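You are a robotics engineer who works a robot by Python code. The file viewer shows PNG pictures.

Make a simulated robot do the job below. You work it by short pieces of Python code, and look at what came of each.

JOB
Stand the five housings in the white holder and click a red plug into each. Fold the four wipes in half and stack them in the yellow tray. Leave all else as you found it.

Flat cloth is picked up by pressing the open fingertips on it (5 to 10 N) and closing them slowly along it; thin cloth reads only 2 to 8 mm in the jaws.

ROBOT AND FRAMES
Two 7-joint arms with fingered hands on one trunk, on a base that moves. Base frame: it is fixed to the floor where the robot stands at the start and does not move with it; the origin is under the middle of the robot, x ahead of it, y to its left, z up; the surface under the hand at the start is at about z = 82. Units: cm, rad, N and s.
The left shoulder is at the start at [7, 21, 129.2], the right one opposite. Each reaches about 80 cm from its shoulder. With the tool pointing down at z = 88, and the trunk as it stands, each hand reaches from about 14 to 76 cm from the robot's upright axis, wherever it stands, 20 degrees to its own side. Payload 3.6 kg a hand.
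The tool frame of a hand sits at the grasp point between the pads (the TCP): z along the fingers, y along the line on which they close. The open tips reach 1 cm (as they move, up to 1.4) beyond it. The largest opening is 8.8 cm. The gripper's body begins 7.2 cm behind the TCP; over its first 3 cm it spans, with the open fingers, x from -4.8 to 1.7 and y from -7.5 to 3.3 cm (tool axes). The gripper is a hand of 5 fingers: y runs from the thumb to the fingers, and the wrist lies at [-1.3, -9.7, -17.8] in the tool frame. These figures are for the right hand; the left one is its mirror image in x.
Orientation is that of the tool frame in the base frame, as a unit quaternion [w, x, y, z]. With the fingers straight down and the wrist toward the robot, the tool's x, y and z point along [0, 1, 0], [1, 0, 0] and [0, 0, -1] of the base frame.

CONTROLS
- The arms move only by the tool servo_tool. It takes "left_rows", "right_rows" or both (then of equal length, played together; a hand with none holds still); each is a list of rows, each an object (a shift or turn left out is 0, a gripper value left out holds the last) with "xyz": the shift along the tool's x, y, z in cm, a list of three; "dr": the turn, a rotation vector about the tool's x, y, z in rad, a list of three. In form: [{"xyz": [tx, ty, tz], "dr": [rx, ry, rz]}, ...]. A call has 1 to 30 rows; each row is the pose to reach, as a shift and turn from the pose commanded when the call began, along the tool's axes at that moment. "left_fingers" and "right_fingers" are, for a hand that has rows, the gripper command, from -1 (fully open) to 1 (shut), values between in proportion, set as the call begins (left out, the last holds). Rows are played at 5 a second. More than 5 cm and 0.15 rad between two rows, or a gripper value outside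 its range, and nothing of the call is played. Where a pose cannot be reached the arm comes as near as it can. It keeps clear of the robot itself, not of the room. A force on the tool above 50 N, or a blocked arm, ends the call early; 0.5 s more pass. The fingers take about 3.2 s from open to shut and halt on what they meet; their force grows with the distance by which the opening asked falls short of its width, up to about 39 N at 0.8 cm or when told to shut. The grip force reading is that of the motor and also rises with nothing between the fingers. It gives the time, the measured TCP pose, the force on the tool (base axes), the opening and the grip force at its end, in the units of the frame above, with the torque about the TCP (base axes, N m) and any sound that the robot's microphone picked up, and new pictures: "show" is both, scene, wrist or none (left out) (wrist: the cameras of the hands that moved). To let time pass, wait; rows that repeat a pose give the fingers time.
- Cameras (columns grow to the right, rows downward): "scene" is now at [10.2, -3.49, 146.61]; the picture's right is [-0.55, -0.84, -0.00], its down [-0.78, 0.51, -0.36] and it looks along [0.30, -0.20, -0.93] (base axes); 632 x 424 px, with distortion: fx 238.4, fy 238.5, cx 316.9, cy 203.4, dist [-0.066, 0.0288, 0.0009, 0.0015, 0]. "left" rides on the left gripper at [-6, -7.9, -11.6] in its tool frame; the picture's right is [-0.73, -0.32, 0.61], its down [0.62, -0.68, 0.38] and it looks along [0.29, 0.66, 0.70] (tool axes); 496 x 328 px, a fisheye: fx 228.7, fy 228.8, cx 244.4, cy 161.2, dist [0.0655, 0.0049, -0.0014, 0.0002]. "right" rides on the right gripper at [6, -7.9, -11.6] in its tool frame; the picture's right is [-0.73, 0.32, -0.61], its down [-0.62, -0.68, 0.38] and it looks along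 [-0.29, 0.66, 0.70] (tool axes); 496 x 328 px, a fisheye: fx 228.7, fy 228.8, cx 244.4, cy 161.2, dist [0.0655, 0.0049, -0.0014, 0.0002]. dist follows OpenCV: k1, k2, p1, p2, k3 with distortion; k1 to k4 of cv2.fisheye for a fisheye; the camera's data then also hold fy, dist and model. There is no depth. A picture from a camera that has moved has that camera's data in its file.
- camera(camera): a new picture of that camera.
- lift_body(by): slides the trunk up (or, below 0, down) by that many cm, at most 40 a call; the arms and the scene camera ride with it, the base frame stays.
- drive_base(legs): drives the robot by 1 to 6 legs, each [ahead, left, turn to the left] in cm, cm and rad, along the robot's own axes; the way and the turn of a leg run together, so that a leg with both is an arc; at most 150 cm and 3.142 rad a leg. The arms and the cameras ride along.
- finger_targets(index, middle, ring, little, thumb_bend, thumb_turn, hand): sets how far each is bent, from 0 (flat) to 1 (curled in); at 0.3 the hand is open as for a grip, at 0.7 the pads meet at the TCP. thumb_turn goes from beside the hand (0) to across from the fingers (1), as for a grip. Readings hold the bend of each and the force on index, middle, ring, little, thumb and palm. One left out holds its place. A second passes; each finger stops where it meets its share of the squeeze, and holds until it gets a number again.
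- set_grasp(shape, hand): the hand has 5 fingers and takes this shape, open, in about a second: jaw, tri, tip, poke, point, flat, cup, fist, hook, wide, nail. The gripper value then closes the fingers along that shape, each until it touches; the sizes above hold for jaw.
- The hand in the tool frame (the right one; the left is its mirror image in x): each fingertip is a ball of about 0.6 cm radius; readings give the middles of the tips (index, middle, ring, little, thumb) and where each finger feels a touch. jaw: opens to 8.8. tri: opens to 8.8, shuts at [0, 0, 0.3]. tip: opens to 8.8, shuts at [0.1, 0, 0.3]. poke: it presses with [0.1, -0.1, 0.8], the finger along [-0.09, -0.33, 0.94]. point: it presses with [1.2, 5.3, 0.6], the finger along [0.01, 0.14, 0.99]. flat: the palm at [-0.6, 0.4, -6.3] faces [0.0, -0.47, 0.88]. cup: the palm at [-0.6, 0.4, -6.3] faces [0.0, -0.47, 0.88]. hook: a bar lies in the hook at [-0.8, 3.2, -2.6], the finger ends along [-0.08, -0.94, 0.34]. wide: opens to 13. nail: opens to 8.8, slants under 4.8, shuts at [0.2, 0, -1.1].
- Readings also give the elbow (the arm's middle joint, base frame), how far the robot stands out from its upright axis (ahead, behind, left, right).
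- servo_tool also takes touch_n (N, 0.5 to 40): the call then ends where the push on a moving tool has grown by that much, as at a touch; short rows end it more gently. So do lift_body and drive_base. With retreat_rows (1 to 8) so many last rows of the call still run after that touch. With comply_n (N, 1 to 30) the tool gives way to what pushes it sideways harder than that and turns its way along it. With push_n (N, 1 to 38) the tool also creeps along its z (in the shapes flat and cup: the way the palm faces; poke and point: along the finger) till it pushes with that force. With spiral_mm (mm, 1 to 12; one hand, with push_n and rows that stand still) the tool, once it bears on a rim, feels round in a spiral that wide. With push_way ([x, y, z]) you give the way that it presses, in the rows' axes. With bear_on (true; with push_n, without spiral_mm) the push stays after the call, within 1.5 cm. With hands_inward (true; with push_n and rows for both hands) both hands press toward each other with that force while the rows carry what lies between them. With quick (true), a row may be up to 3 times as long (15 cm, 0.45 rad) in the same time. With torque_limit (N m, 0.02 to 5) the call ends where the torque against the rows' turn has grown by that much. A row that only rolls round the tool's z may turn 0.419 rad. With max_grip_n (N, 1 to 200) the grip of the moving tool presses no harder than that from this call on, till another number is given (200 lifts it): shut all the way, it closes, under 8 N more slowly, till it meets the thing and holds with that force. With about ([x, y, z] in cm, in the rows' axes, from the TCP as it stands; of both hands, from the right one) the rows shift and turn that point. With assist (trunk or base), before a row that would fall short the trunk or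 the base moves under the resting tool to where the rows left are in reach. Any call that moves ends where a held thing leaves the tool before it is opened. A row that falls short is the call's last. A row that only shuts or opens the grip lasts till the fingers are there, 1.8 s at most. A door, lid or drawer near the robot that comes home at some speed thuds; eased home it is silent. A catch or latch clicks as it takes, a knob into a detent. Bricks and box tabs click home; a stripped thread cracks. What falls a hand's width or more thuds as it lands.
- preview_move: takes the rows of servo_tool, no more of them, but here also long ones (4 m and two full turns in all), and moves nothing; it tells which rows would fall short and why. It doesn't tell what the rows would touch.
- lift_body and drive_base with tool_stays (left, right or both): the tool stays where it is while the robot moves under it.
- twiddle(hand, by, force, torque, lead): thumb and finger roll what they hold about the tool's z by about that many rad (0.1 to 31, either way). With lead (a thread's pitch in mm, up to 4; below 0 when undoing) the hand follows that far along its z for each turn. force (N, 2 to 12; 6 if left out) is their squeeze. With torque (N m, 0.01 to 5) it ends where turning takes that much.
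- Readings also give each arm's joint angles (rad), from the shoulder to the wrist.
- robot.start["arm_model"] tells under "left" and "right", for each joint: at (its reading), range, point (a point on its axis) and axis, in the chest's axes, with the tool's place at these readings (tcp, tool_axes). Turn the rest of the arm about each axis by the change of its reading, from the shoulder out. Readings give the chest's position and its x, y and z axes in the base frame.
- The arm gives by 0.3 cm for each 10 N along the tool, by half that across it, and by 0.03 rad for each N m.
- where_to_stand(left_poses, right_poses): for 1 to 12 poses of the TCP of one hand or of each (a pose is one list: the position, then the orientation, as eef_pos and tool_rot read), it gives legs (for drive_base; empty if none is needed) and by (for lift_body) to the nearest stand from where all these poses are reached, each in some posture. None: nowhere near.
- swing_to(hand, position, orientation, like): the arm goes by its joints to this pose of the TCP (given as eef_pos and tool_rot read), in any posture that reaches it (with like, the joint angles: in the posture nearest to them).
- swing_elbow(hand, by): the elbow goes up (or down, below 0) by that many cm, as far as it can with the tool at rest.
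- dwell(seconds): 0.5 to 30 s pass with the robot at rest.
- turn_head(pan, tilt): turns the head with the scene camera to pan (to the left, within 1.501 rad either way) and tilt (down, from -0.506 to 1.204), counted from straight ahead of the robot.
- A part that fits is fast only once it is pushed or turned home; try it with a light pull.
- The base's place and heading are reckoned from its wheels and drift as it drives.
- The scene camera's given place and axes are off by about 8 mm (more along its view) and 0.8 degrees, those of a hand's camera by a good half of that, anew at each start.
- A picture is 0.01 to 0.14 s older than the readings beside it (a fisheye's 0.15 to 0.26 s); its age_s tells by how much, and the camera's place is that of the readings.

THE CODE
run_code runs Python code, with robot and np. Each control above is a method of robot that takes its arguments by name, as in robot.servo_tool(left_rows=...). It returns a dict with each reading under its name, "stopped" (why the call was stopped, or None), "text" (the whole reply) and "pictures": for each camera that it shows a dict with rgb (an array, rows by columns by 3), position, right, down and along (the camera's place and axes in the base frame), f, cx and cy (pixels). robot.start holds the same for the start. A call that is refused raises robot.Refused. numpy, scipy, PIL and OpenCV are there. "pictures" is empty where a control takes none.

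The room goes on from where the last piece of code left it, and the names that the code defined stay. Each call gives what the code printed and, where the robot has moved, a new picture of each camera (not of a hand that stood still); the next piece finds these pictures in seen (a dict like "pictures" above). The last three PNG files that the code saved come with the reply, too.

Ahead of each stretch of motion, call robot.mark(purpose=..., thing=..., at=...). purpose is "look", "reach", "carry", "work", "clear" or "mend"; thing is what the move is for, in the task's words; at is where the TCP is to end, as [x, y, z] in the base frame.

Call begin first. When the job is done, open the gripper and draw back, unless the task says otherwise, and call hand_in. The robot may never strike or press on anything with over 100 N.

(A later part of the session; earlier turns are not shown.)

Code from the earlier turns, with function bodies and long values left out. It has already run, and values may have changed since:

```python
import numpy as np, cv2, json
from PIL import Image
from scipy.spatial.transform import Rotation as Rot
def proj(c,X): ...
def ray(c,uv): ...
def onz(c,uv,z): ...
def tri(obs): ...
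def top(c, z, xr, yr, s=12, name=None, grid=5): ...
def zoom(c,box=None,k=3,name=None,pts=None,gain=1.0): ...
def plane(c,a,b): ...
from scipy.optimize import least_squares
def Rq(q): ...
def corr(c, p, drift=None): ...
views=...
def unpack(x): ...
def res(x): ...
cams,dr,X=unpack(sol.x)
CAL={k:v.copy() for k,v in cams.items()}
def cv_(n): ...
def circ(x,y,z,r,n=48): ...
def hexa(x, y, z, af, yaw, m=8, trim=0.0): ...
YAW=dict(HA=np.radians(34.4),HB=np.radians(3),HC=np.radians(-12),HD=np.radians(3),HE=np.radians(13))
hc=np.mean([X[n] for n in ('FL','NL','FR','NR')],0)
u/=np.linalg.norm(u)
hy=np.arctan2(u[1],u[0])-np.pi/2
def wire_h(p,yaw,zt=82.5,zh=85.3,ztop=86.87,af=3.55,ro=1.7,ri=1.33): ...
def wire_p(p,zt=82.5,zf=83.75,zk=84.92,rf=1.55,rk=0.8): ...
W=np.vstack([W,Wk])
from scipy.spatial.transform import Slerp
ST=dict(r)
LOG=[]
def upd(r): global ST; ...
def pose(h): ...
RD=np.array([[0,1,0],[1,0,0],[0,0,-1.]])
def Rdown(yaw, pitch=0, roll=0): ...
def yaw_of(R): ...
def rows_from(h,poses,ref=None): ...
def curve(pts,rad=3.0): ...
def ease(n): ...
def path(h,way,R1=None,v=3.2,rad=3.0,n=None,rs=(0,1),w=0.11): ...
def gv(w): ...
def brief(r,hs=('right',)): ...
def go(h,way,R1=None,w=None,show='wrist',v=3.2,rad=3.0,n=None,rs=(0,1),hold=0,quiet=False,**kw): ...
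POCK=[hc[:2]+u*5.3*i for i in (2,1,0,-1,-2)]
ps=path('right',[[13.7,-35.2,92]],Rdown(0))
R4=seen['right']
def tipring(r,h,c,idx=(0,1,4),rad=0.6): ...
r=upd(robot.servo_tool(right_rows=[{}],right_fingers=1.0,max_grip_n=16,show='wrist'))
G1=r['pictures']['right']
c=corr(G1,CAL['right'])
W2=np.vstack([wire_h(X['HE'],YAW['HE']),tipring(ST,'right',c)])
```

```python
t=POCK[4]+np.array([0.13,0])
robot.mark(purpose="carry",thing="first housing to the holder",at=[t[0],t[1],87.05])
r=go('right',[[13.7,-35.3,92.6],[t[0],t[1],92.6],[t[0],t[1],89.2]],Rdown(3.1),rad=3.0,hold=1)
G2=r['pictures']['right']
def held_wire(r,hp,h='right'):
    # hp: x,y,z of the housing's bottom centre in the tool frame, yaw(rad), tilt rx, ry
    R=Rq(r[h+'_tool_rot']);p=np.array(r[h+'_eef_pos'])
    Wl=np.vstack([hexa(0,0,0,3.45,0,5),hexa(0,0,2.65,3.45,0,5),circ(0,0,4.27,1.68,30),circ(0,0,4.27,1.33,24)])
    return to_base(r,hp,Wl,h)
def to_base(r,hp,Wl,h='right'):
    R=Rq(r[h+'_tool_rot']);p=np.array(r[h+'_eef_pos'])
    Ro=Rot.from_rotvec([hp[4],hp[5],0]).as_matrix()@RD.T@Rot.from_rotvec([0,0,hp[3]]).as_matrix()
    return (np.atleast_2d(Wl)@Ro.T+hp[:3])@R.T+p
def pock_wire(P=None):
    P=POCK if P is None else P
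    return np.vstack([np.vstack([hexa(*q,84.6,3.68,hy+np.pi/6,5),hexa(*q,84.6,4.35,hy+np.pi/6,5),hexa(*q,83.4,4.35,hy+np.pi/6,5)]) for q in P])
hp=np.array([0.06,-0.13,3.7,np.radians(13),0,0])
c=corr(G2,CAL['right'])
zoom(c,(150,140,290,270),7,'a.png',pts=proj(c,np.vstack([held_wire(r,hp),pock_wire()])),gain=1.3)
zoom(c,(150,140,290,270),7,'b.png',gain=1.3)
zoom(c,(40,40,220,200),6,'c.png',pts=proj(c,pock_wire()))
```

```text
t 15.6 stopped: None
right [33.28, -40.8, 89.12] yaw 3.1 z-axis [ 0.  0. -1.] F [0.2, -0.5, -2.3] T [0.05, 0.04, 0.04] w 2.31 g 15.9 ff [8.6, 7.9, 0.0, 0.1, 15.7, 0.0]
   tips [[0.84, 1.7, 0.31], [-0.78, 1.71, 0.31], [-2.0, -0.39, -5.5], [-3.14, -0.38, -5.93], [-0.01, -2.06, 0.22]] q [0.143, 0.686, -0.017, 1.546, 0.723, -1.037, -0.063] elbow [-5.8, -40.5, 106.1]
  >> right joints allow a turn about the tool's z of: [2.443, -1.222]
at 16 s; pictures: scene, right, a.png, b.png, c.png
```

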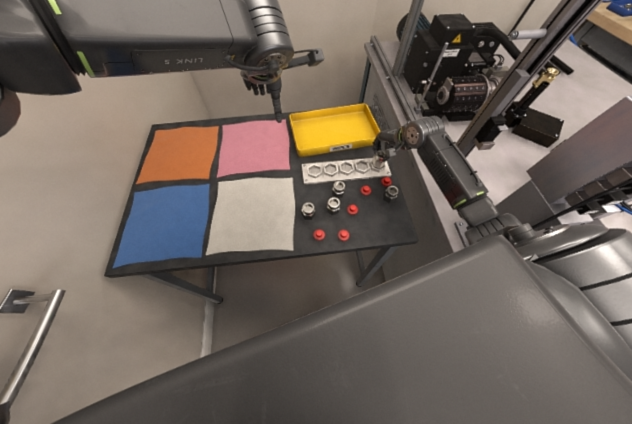

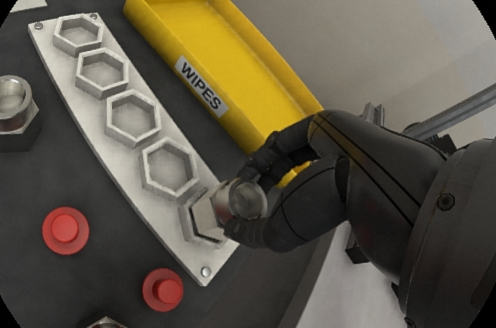

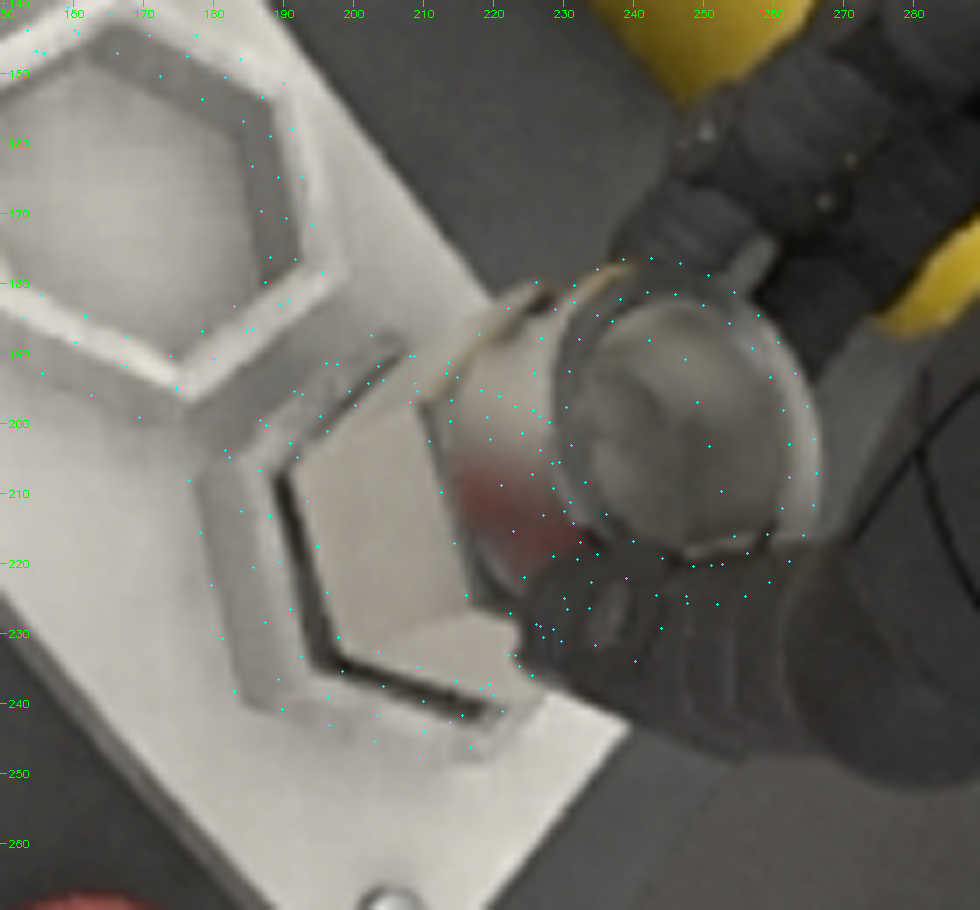

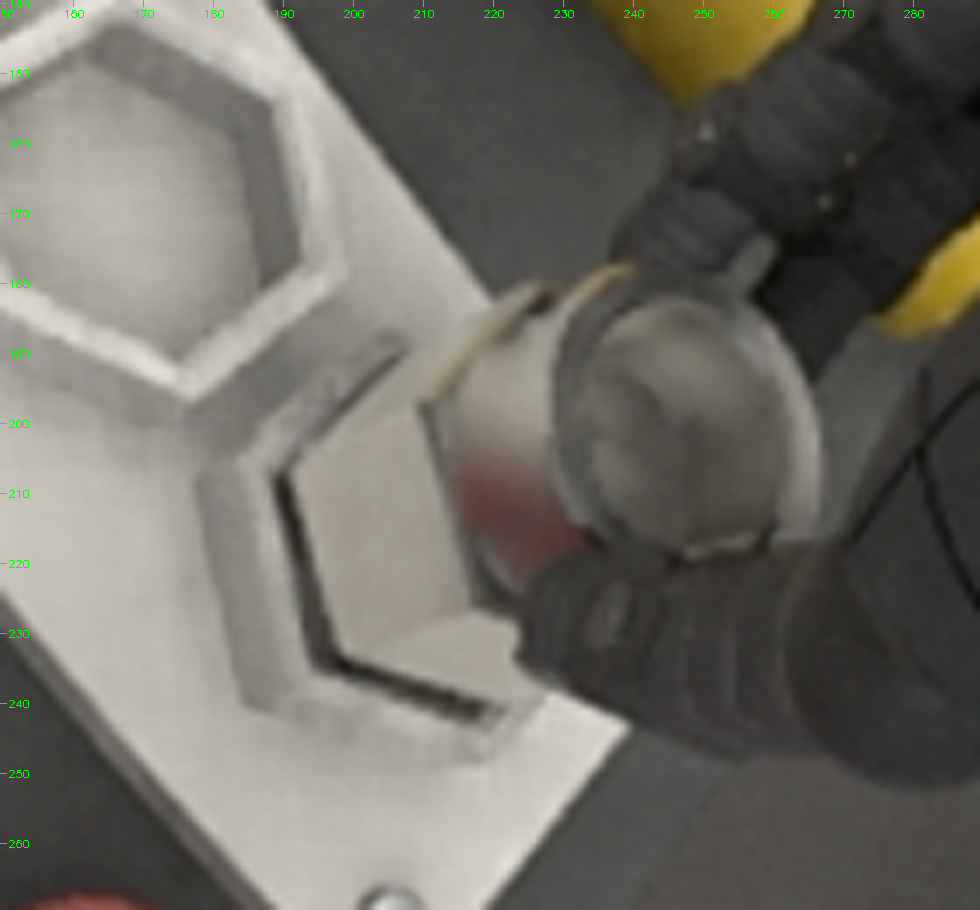

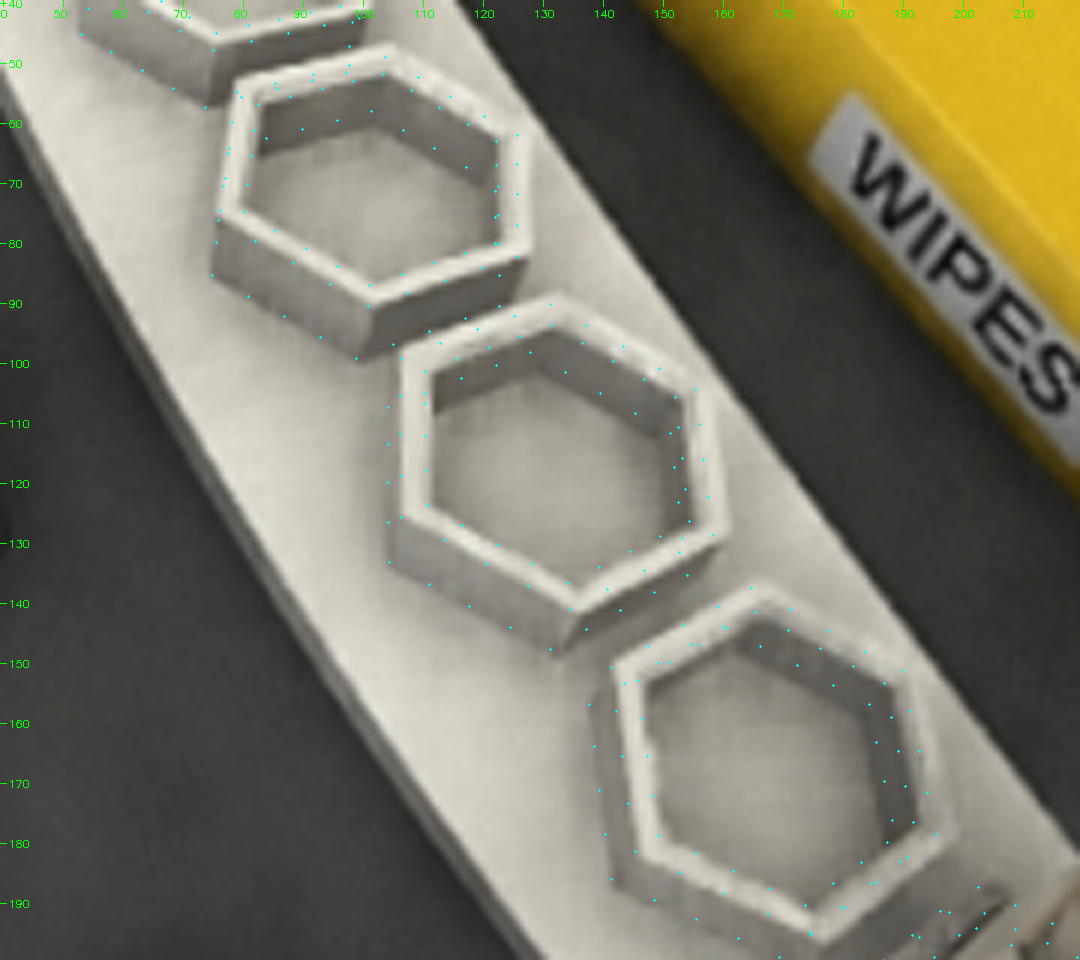

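```python
def hverts(x,y,z,af,yaw):
    a=yaw+np.pi/6+np.arange(6)*np.pi/3; rr=af/np.sqrt(3)
    return np.stack([x+rr*np.cos(a),y+rr*np.sin(a),np.full(6,z)],1)
def near_res(c,V,pts):
    q=proj(c,V); return np.concatenate([q[np.argmin(np.linalg.norm(q-p,axis=1))]-p for p in np.array(pts,float)])
def curve_res(c,V,pts):
    q=proj(c,V); out=[]
    for p in np.array(pts,float):
        i=np.argmin(np.linalg.norm(q-p,axis=1)); t=q[(i+1)%len(q)]-q[i-1]; t/=np.linalg.norm(t); out.append((p-q[i])@np.array([-t[1],t[0]]))
    return np.array(out)
c=corr(G2,CAL['right'])
pk={3:[(147,153.5),(165.5,142),(188.5,154),(193,177),(176,192.3),(149.7,179.5)],2:[(111.3,101.5),(131.7,93.3),(153.3,106),(155,126.3),(135.7,138),(111.3,123.7)],4:[(188.8,207.5),(194,235.3),(217.5,243)],1:[(83,57),(103.5,52),(123,63.3),(123.3,79.5),(101.7,87),(80.5,73)]}
def f(x):
    uu=np.array([-np.sin(x[2]),np.cos(x[2])])
    return np.concatenate([near_res(c,hverts(*(x[:2]+uu*x[4]*(2-i)),x[5],x[3],x[2]+np.pi/6),p) for i,p in pk.items()]+[[(x[5]-84.6)/0.1]])
s=least_squares(f,[hc[0],hc[1],hy,3.68,5.3,84.6]); print(s.x,np.degrees(s.x[2]),np.sqrt(np.mean(s.fun**2)))
xk=s.x; uu=np.array([-np.sin(xk[2]),np.cos(xk[2])]); PK=[xk[:2]+uu*xk[4]*(2-i) for i in range(5)]; print(PK)
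def fit_held(r,c,hp0,bot,mid,rim,af=3.45):
    def g(x):
        return np.concatenate([near_res(c,to_base(r,x,hverts(0,0,0,af,0)),bot),near_res(c,to_base(r,x,hverts(0,0,2.65,af,0)),mid),curve_res(c,to_base(r,x,circ(0,0,4.27,1.68,200)),rim),[(x[2]-hp0[2])/0.1*0.5,x[4]/0.04*.5,x[5]/0.04*.5]])
    s=least_squares(g,hp0); x=s.x
    b=to_base(r,x,[[0,0,0],[1,0,0],[0,0,1]]); 
    print('hp',x,'rms',np.sqrt(np.mean(s.fun**2)),'bottom',b[0],'yaw',np.degrees(np.arctan2(*(b[1]-b[0])[1::-1])),'up',b[2]-b[0])
    return x
hp=fit_held(r,c,hp,[(191.3,206.5),(198,232.3),(219.5,240.5)],[(209.3,197),(216.8,226.2),(226.5,179.6)],[(228.3,200),(266.7,205),(231.5,213),(262,190),(240,177.3)])
```

```text
[ 35.77  -30.552  -0.243   3.731   5.368  84.6  ] -13.936419554516437 0.4968081044862999
[array([ 38.355, -20.131]), array([ 37.063, -25.341]), array([ 35.77 , -30.552]), array([ 34.477, -35.762]), array([ 33.184, -40.972])]
hp [ 0.116 -0.309  3.583  0.245  0.023  0.025] rms 0.4162594903857048 bottom [ 32.965 -40.701  85.537] yaw 17.124506863843298 up [ 0.024 -0.024  0.999]
at 16 s; pictures: none, as the robot has not moved
```

```python
p,R=pose('right'); t=p[:2]+np.array([0.17,-0.2])
ps=[(np.r_[t,z],Rdown(2.6)) for z in (88.8,88.4,88.0,87.6,87.3,87.05,86.85,86.7)]
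r=upd(robot.servo_tool(right_rows=rows_from('right',ps),touch_n=5,show='wrist')); brief(r)
c=corr(r['pictures']['right'],CAL['right'])
zoom(c,(150,140,290,270),7,'a.png',pts=proj(c,np.vstack([held_wire(r,hp),pock_wire(PK)])),gain=1.3)
```

```text
t 17.7 stopped: stopped in row 8 (right hand): the force on the tool changed by as much as was asked; the commanded pose now lies on the row's line, as far along as the tool got
right [33.49, -41.01, 87.29] yaw 2.6 z-axis [-0.001  0.001 -1.   ] F [-0.5, 0.7, -0.7] T [0.06, 0.0, 0.03] w 2.25 g 16.2 ff [8.2, 8.4, 0.0, 0.0, 16.4, 0.1]
   tips [[0.71, 1.71, 0.29], [-0.74, 1.75, 0.4], [-2.07, -0.24, -5.5], [-3.14, -0.38, -5.93], [0.11, -2.23, 0.27]] q [0.154, 0.665, -0.031, 1.484, 0.716, -0.99, -0.086] elbow [-5.6, -40.0, 105.7]
  >> right joints allow a turn about the tool's z of: [2.443, -1.222]
  >> stopped in row 8 (right hand): the force on the tool changed by as much as was asked; the commanded pose now lies on the row's line, as far along as the tool got
at 18 s; pictures: scene, right, a.png
```

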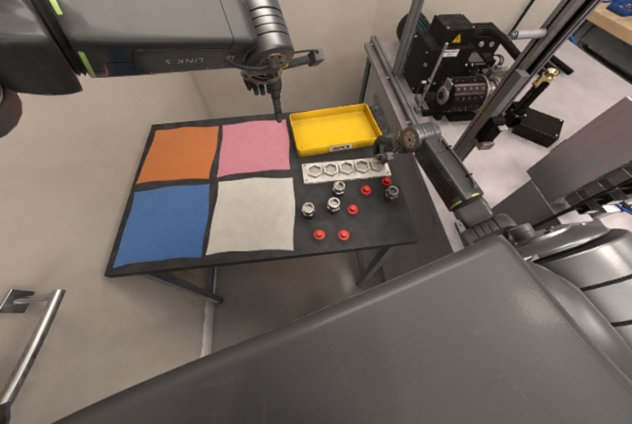

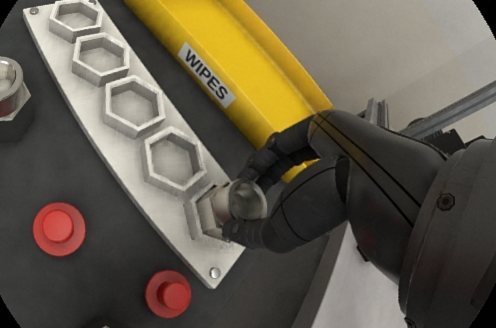

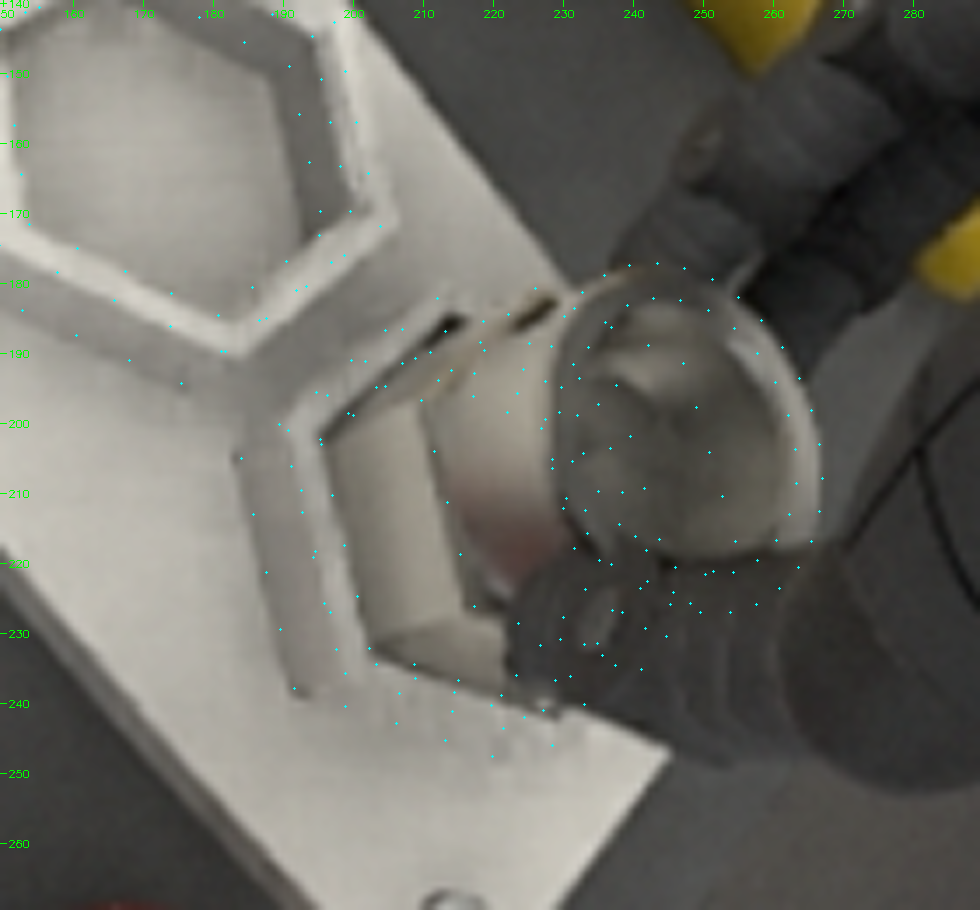

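```python
def grip(h,val,show=None,**kw):
    a={h+'_rows':[{}],h+'_fingers':val}
    if show:a['show']=show
    return upd(robot.servo_tool(**a,**kw))
def release(what,w=5.0):
    p,R=pose('right'); robot.mark(purpose="clear",thing=what,at=[float(p[0]),float(p[1]),float(p[2]+4)])
    r=grip('right',gv(w)); print('opened',r['right_gripper_width'],r['right_contact_force'])
def pick_housing(n,yaw,what,ztr=92.3):
    R=Rdown(yaw); t=X[n][:2]+0.2*R[:2,1]; p,_=pose('right')
    robot.mark(purpose="reach",thing=what,at=[float(t[0]),float(t[1]),86.3])
    go('right',[[p[0],p[1],ztr],[t[0],t[1],ztr],[t[0],t[1],86.3]],R,w=5.6,rad=2.5,rs=(0.12,0.8),show=None,v=2.8)
    r=grip('right',1.0,show='wrist',max_grip_n=16); brief(r)
    return r
def carry_housing(k,yaw,what,off=(0.1,-0.28)):
    R=Rdown(yaw); t=PK[k]-off[0]*R[:2,0]-off[1]*R[:2,1]; p,_=pose('right')
    robot.mark(purpose="carry",thing=what,at=[float(t[0]),float(t[1]),87.1])
    return go('right',[[p[0],p[1],93.2],[t[0],t[1],93.2],[t[0],t[1],89.3]],R,rad=2.2,rs=(0.2,0.85),hold=1,v=2.8)
def show_held(r,hp):
    c=corr(r['pictures']['right'],CAL['right'])
    zoom(c,(165,155,280,260),9,'a.png',pts=proj(c,np.vstack([held_wire(r,hp),pock_wire(PK)])),gain=1.3)
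    zoom(c,(165,155,280,260),9,'b.png',gain=1.3)
    return c
release("first housing")
r=pick_housing('HD',-8,"second housing")
if 1.8<r['right_gripper_width']<3.6:
    r=carry_housing(3,5.1,"second housing to the holder")
    hp=np.array([0.1,-0.28,3.68,np.radians(11),0,0]); c=show_held(r,hp)
```

```text
opened 5.17 [-0.3, -0.4, 0.0]
t 22.0 stopped: None
right [21.35, -39.07, 86.38] yaw -8.0 z-axis [-0.005 -0.007 -1.   ] F [-0.3, -0.4, -0.1] T [0.06, -0.05, 0.04] w 5.7 g 0.1 ff [0.0, 0.1, 0.0, 0.0, 0.0, 0.0]
   tips [[0.72, 3.24, 0.38], [-0.74, 3.4, 0.43], [-2.1, -0.63, -4.69], [-3.12, -0.65, -5.26], [-0.01, -3.38, 0.28]] q [-0.344, 0.6, 0.187, 1.946, 0.475, -1.011, 0.243] elbow [-17.8, -38.9, 104.7]
  >> right joints allow a turn about the tool's z of: [1.222, -3.491]
t 24.0 stopped: None
right [21.26, -39.08, 86.37] yaw -8.0 z-axis [-0.002 -0.007 -1.   ] F [-0.8, -1.0, 0.1] T [0.05, 0.01, 0.01] w 2.25 g 10.6 ff [5.4, 5.4, 0.0, 0.0, 11.6, 0.0]
   tips [[0.83, 1.66, 0.29], [-0.78, 1.6, 0.42], [-2.11, -0.61, -4.99], [-3.04, -0.63, -5.64], [-0.14, -2.31, 0.29]] q [-0.346, 0.6, 0.188, 1.948, 0.475, -1.009, 0.243] elbow [-17.9, -38.9, 104.7]
  >> right joints allow a turn about the tool's z of: [1.222, -3.491]
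t 26.9 stopped: None
right [34.85, -35.82, 89.24] yaw 5.1 z-axis [-0.002  0.004 -1.   ] F [-0.1, -0.7, -2.3] T [0.09, 0.0, 0.05] w 2.2 g 16.0 ff [8.4, 7.3, 0.0, 0.1, 15.9, 0.0]
   tips [[0.8, 1.67, 0.33], [-0.7, 1.61, 0.39], [-2.22, -0.43, -5.5], [-3.15, -0.38, -5.87], [-0.03, -2.18, 0.29]] q [0.208, 0.641, -0.124, 1.578, 0.648, -1.063, 0.021] elbow [-4.21, -39.2, 105.5]
  >> right joints allow a turn about the tool's z of: [0.873, -1.396]
at 27 s; pictures: scene, right, a.png, b.png
```

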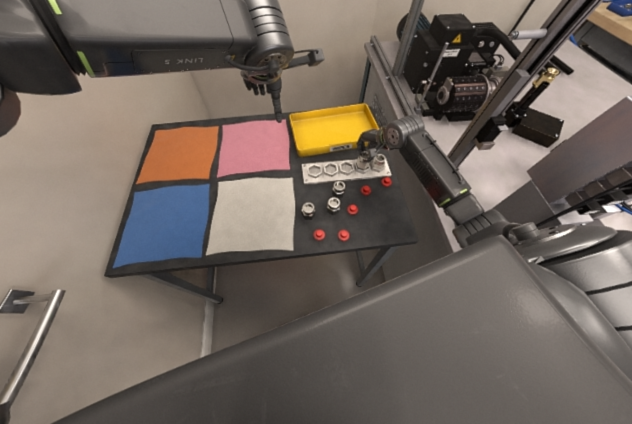

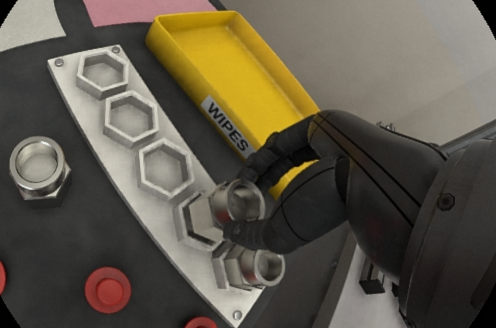

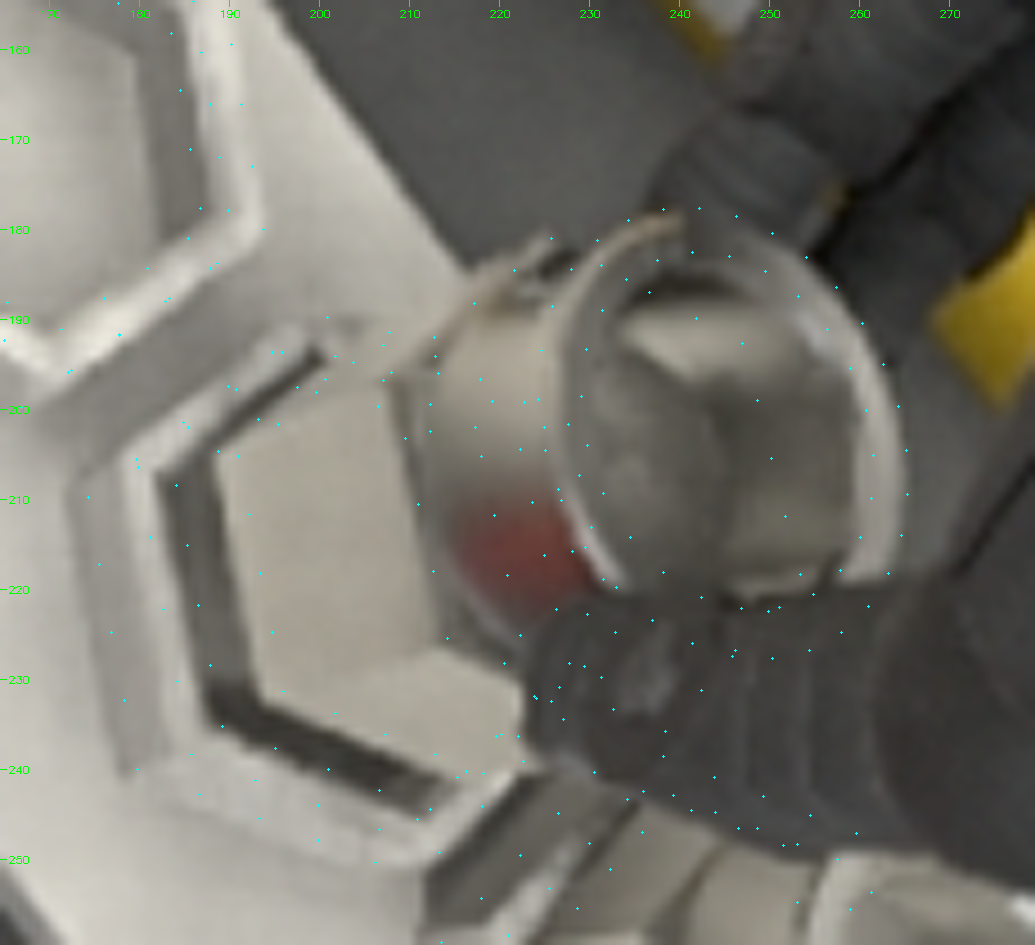

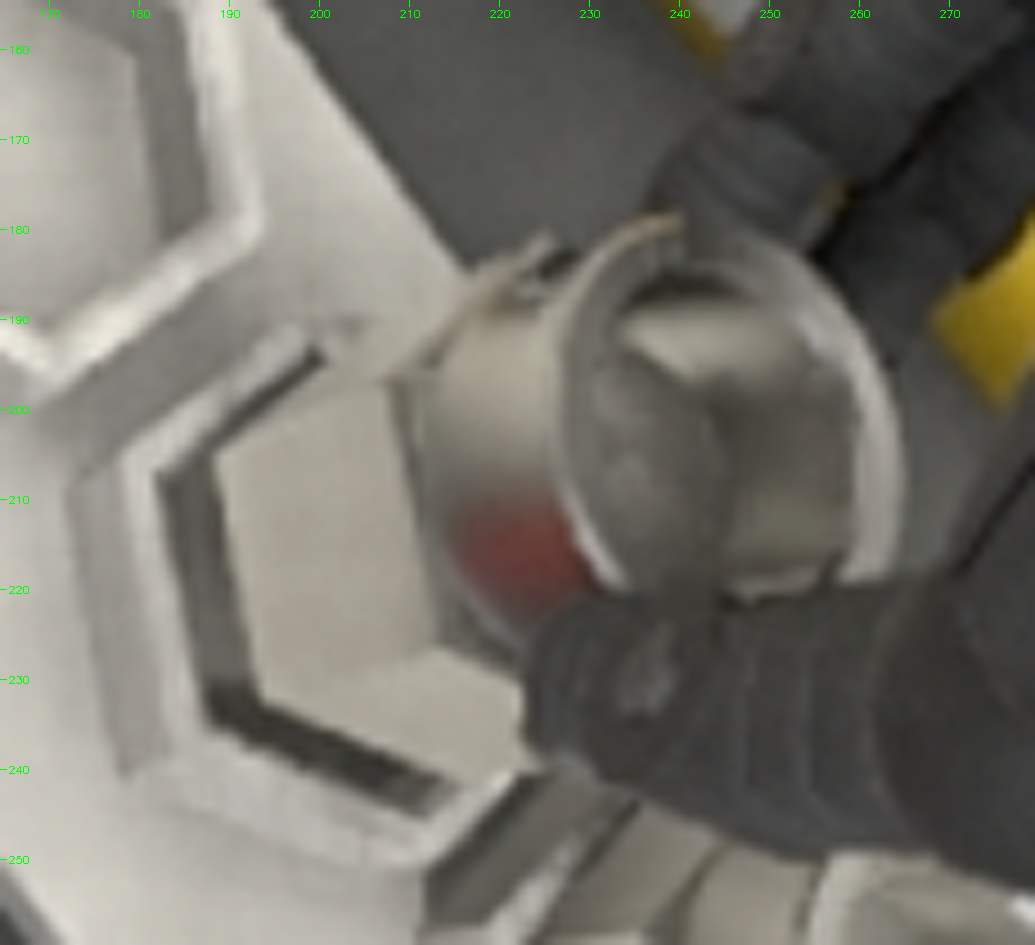

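```python
def align(r,c,hp0,k,bot,mid,rim,pin):
    x=fit_held(r,c,hp0,bot,mid,rim)
    s=least_squares(lambda q:near_res(c,hverts(q[0],q[1],84.6,3.73,hy+np.pi/6),pin),PK[k])
    b=to_base(r,x,[[0,0,0],[1,0,0]])
    # slide along the ray to the nominal depth
    p,R=pose('right'); zb=p[2]-hp0[2]; d=b[0]-c['position']; b0=c['position']+d*(zb-c['position'][2])/d[2]
    dy=(np.degrees(hy+np.pi/6)-np.degrees(np.arctan2(*(b[1]-b[0])[1::-1]))+30)%60-30
    print('pocket',s.x,'model',PK[k],'rms',np.sqrt(np.mean(s.fun**2)),'shift',s.x-b0[:2],s.x-b[0,:2],'dyaw',dy)
    return s.x-(b0[:2]+b[0,:2])/2,dy,x
def lower(d,dy,hp):
    p,R=pose('right'); t=p[:2]+d; R1=Rot.from_euler('z',dy,degrees=True).as_matrix()@R
    ps=[(np.r_[t,z],R1) for z in (88.85,88.4,88.0,87.6,87.3,87.1,86.95,86.8,86.7)]
    r=upd(robot.servo_tool(right_rows=rows_from('right',ps),touch_n=5,show='wrist')); brief(r)
    return r
d,dy,hp=align(r,c,hp,3,[(188.3,205.3),(193.2,231.7),(215.5,241.8)],[(207.3,197),(213.3,226.3),(225,180.7)],[(225.7,200),(265.3,207),(229,215),(260,191),(238,178.3)],[(181.8,207.7),(187.3,234.7),(211.3,245.7)])
if np.linalg.norm(d)<0.5: r=lower(d,dy,hp); c=show_held(r,hp)
```

```text
hp [ 0.342 -0.521  3.528  0.196  0.018  0.05 ] rms 0.37726293660058263 bottom [ 34.295 -35.511  85.715] yaw 16.34717724498546 up [ 0.024 -0.052  0.998]
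pocket [ 34.401 -35.644] model [ 34.477 -35.762] rms 0.5324341659489465 shift [ 0.023 -0.082] [ 0.105 -0.133] dyaw -0.2538806059118599
t 29.0 stopped: stopped in row 8 (right hand): the force on the tool changed by as much as was asked; the commanded pose now lies on the row's line, as far along as the tool got
right [34.87, -35.87, 87.33] yaw 5.1 z-axis [-0.002  0.004 -1.   ] F [-0.5, 1.2, 1.0] T [0.06, 0.07, 0.03] w 2.23 g 16.0 ff [8.6, 7.6, 0.0, 0.1, 16.6, 0.0]
   tips [[0.9, 1.64, 0.3], [-0.69, 1.47, 0.3], [-2.22, -0.43, -5.5], [-3.15, -0.38, -5.87], [0.17, -2.24, 0.28]] q [0.206, 0.621, -0.136, 1.522, 0.642, -1.011, -0.005] elbow [-4.2, -38.7, 105.1]
  >> right joints allow a turn about the tool's z of: [2.443, -1.396]
  >> stopped in row 8 (right hand): the force on the tool changed by as much as was asked; the commanded pose now lies on the row's line, as far along as the tool got
at 29 s; pictures: scene, right, a.png, b.png
```

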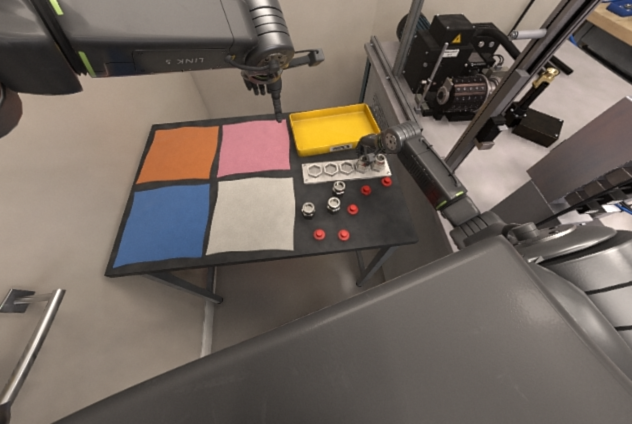

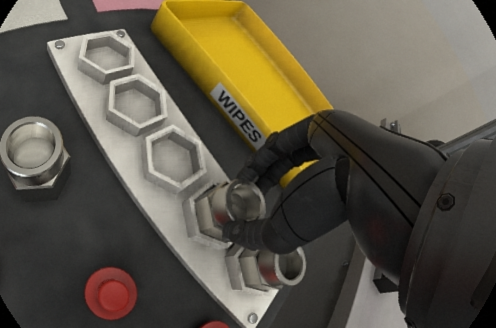

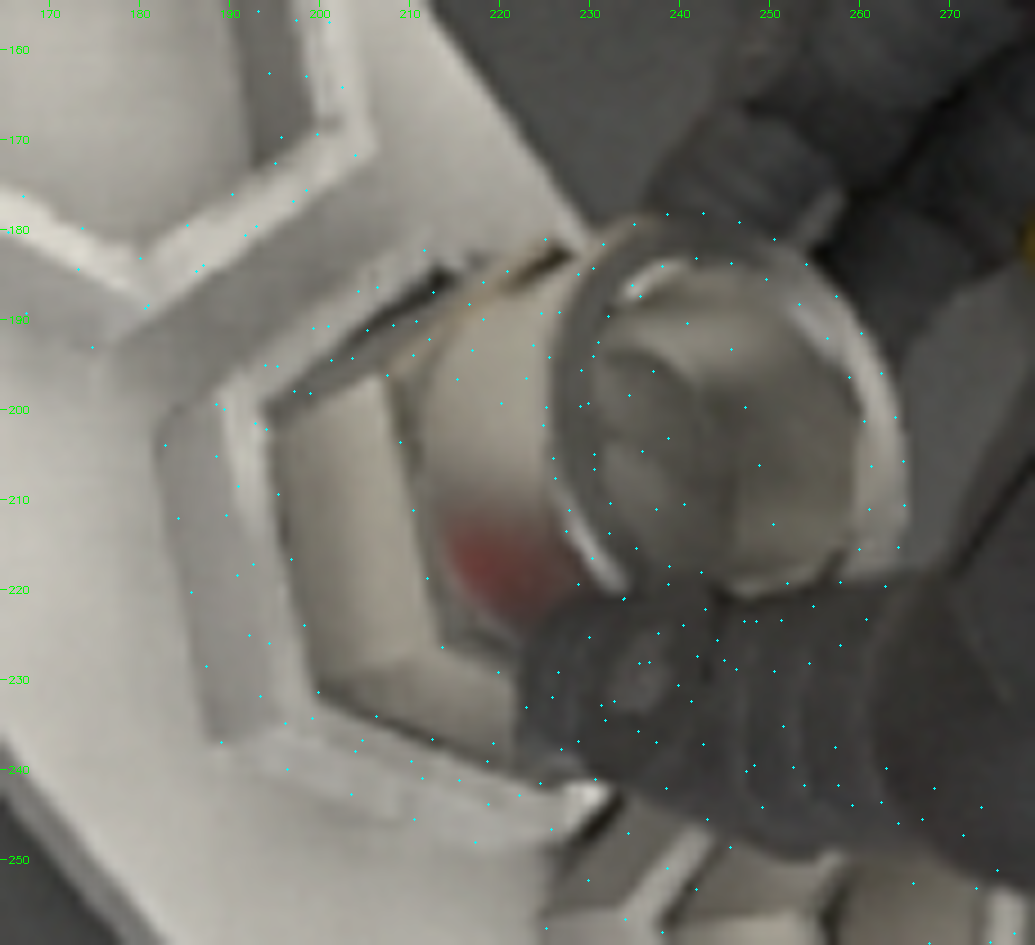

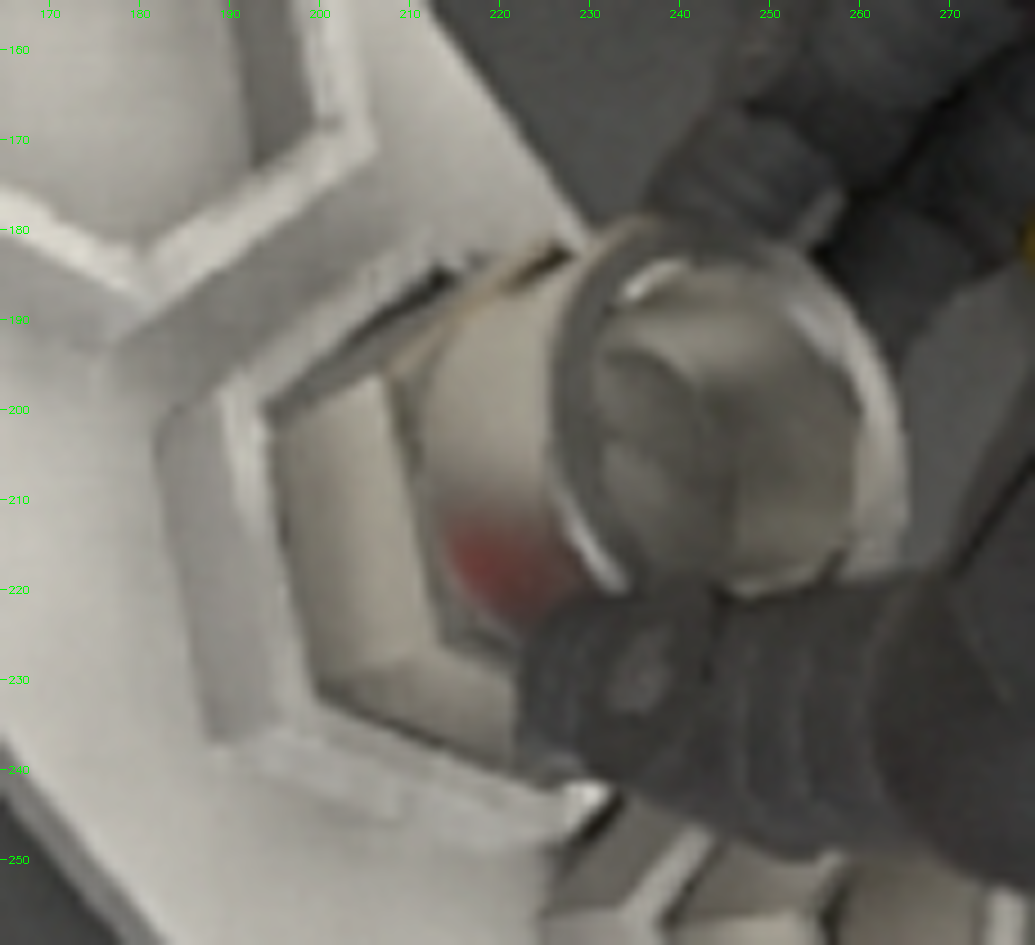

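```python
print(onz(c,(30.5,148.5),86.87),X['HC'])
im=top(c,85.25,(25,32),(-28,-21),60,None,0)
for p in hverts(*X['HC'][:2],85.25,3.45,YAW['HC']): cv2.circle(im,(int((-21-p[1])*60),int((32-p[0])*60)),3,(0,255,255),-1)
Image.fromarray(im).save('c.png')
release("second housing")
r=pick_housing('HC',16,"third housing")
if 1.8<r['right_gripper_width']<3.6:
    r=carry_housing(2,-15.9,"third housing to the holder",off=(0.15,-0.35))
    hp=np.array([0.15,-0.35,3.68,np.radians(-28),0,0]); c=show_held(r,hp)
```

```text
[ 28.378 -24.698  86.87 ] [ 28.399 -24.492  86.867]
opened 5.06 [0.0, -0.2, 0.6]
t 33.5 stopped: None
right [28.6, -24.38, 86.25] yaw 15.8 z-axis [-0.003 -0.    -1.   ] F [0.2, -0.2, 0.2] T [0.04, 0.03, 0.01] w 5.65 g 0.1 ff [0.0, 0.1, 0.0, 0.0, 0.1, 0.0]
   tips [[0.74, 3.48, 0.33], [-0.64, 3.31, 0.4], [-2.09, -0.49, -4.74], [-3.12, -0.76, -5.2], [0.01, -3.46, 0.26]] q [0.033, 0.567, -0.258, 1.841, 0.497, -1.054, 0.101] elbow [-8.4, -37.0, 103.0]
  >> right joints allow a turn about the tool's z of: [1.222, -3.142]
t 35.5 stopped: None
right [28.59, -24.36, 86.21] yaw 15.8 z-axis [-0.006 -0.001 -1.   ] F [-0.1, 0.3, 0.2] T [0.04, 0.03, 0.02] w 2.45 g 16.1 ff [6.8, 8.1, 0.0, 0.1, 15.6, 0.0]
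   tips [[0.83, 1.71, 0.25], [-0.82, 1.66, 0.27], [-2.24, -0.45, -5.09], [-3.02, -0.57, -5.59], [0.01, -2.07, 0.13]] q [0.033, 0.567, -0.258, 1.841, 0.497, -1.054, 0.101] elbow [-8.4, -37.0, 103.0]
  >> right joints allow a turn about the tool's z of: [1.222, -3.142]
t 38.2 stopped: None
right [36.07, -30.83, 89.42] yaw -15.8 z-axis [ 0.003 -0.    -1.   ] F [-0.3, -0.4, -2.4] T [0.04, -0.05, 0.04] w 2.2 g 15.7 ff [6.6, 8.1, 0.0, 0.0, 14.8, 0.0]
   tips [[0.78, 1.66, 0.3], [-0.82, 1.66, 0.27], [-2.03, -0.52, -5.54], [-3.03, -0.63, -5.91], [-0.13, -2.15, 0.26]] q [0.255, 0.482, -0.218, 1.658, 0.204, -1.227, 0.538] elbow [-2.5, -34.8, 103.3]
  >> right joints allow a turn about the tool's z of: [0.349, -1.92]
at 38 s; pictures: scene, right, c.png, a.png, b.png
```

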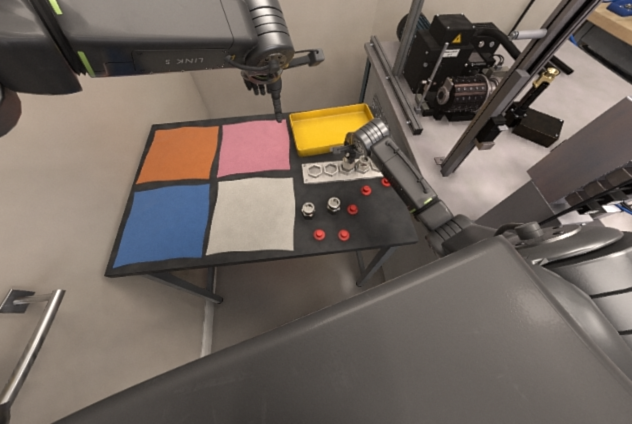

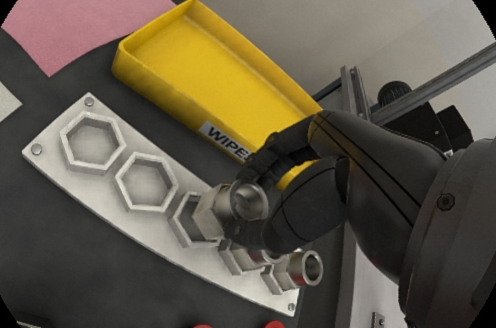

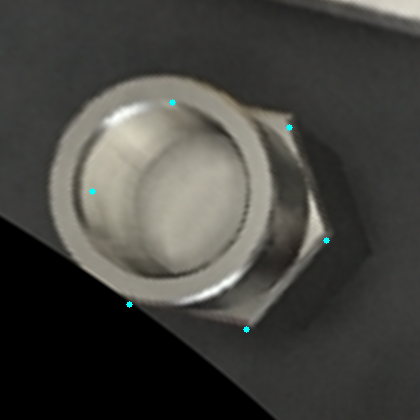

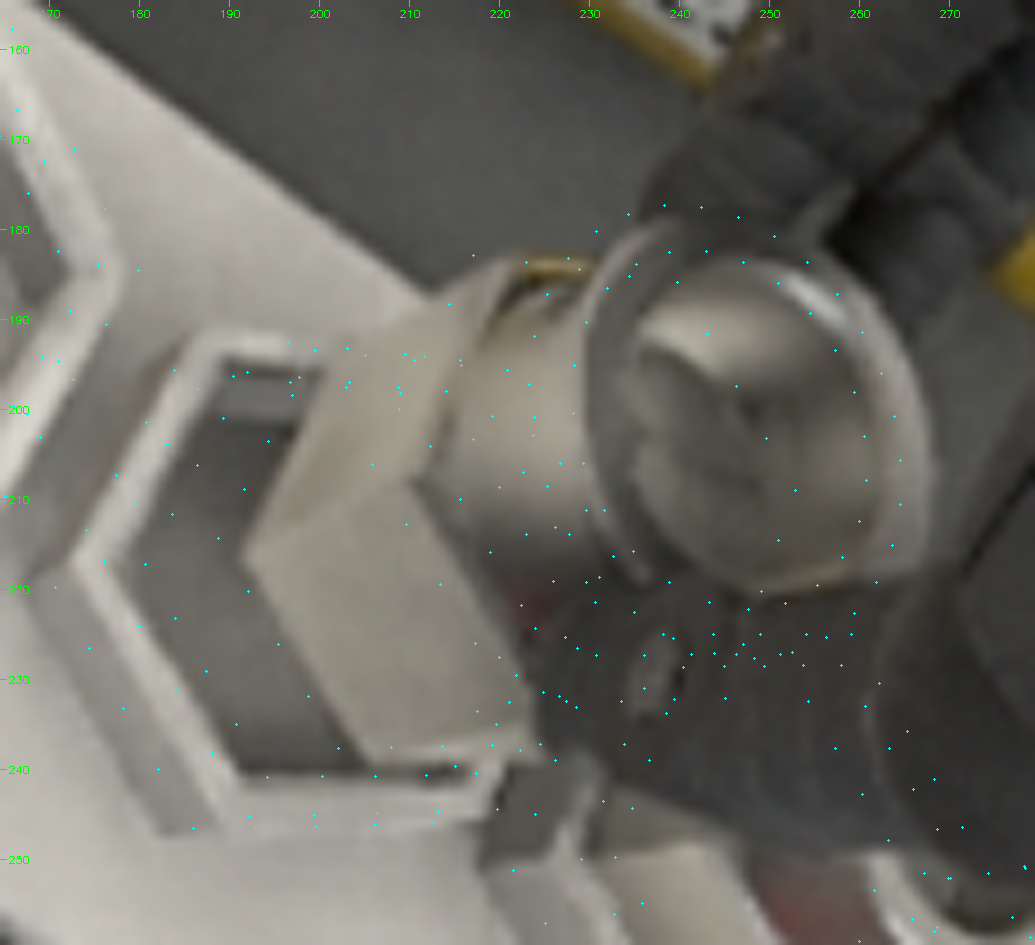

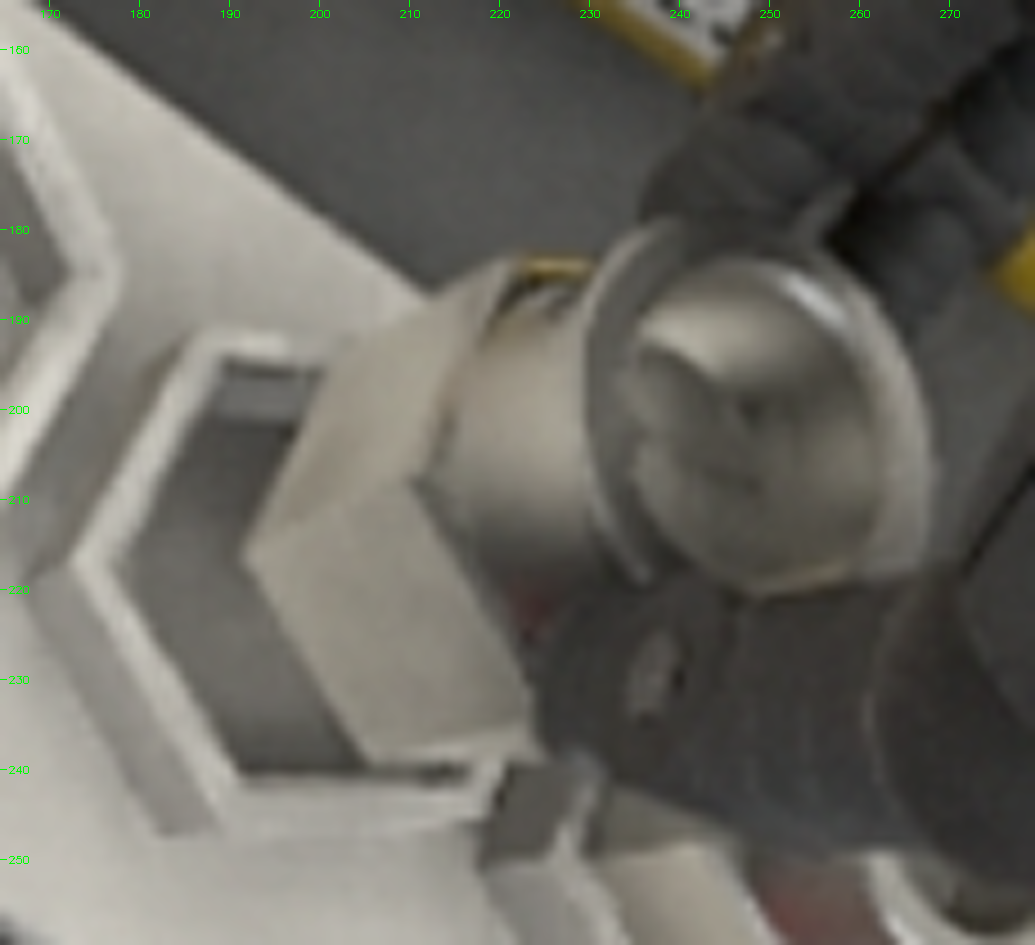

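```python
d,dy,hp2=align(r,c,np.array([0.15,-0.35,3.58,np.radians(-28),0,0]),2,[(191.3,216.5),(205.3,239.3),(201.5,194.5)],[(210,207.7),(221,183.3)],[(229.3,197),(268.7,208),(232,211),(264,191.5),(235,180.5)],[(178,217),(191,241),(189,194.3),(216.5,242)])
print(d,dy)
c=show_held(r,hp2)
```

```text
hp [ 0.014 -0.426  3.466 -0.466  0.032  0.02 ] rms 0.3369019578930404 bottom [ 35.674 -30.701  85.953] yaw -42.52191050542662 up [ 0.023 -0.028  0.999]
pocket [ 35.711 -30.345] model [ 35.77  -30.552] rms 0.7335006223763407 shift [-0.006  0.416] [0.038 0.356] dyaw -1.3847928554997821
[0.016 0.386] -1.3847928554997821
at 38 s; pictures: a.png, b.png
```

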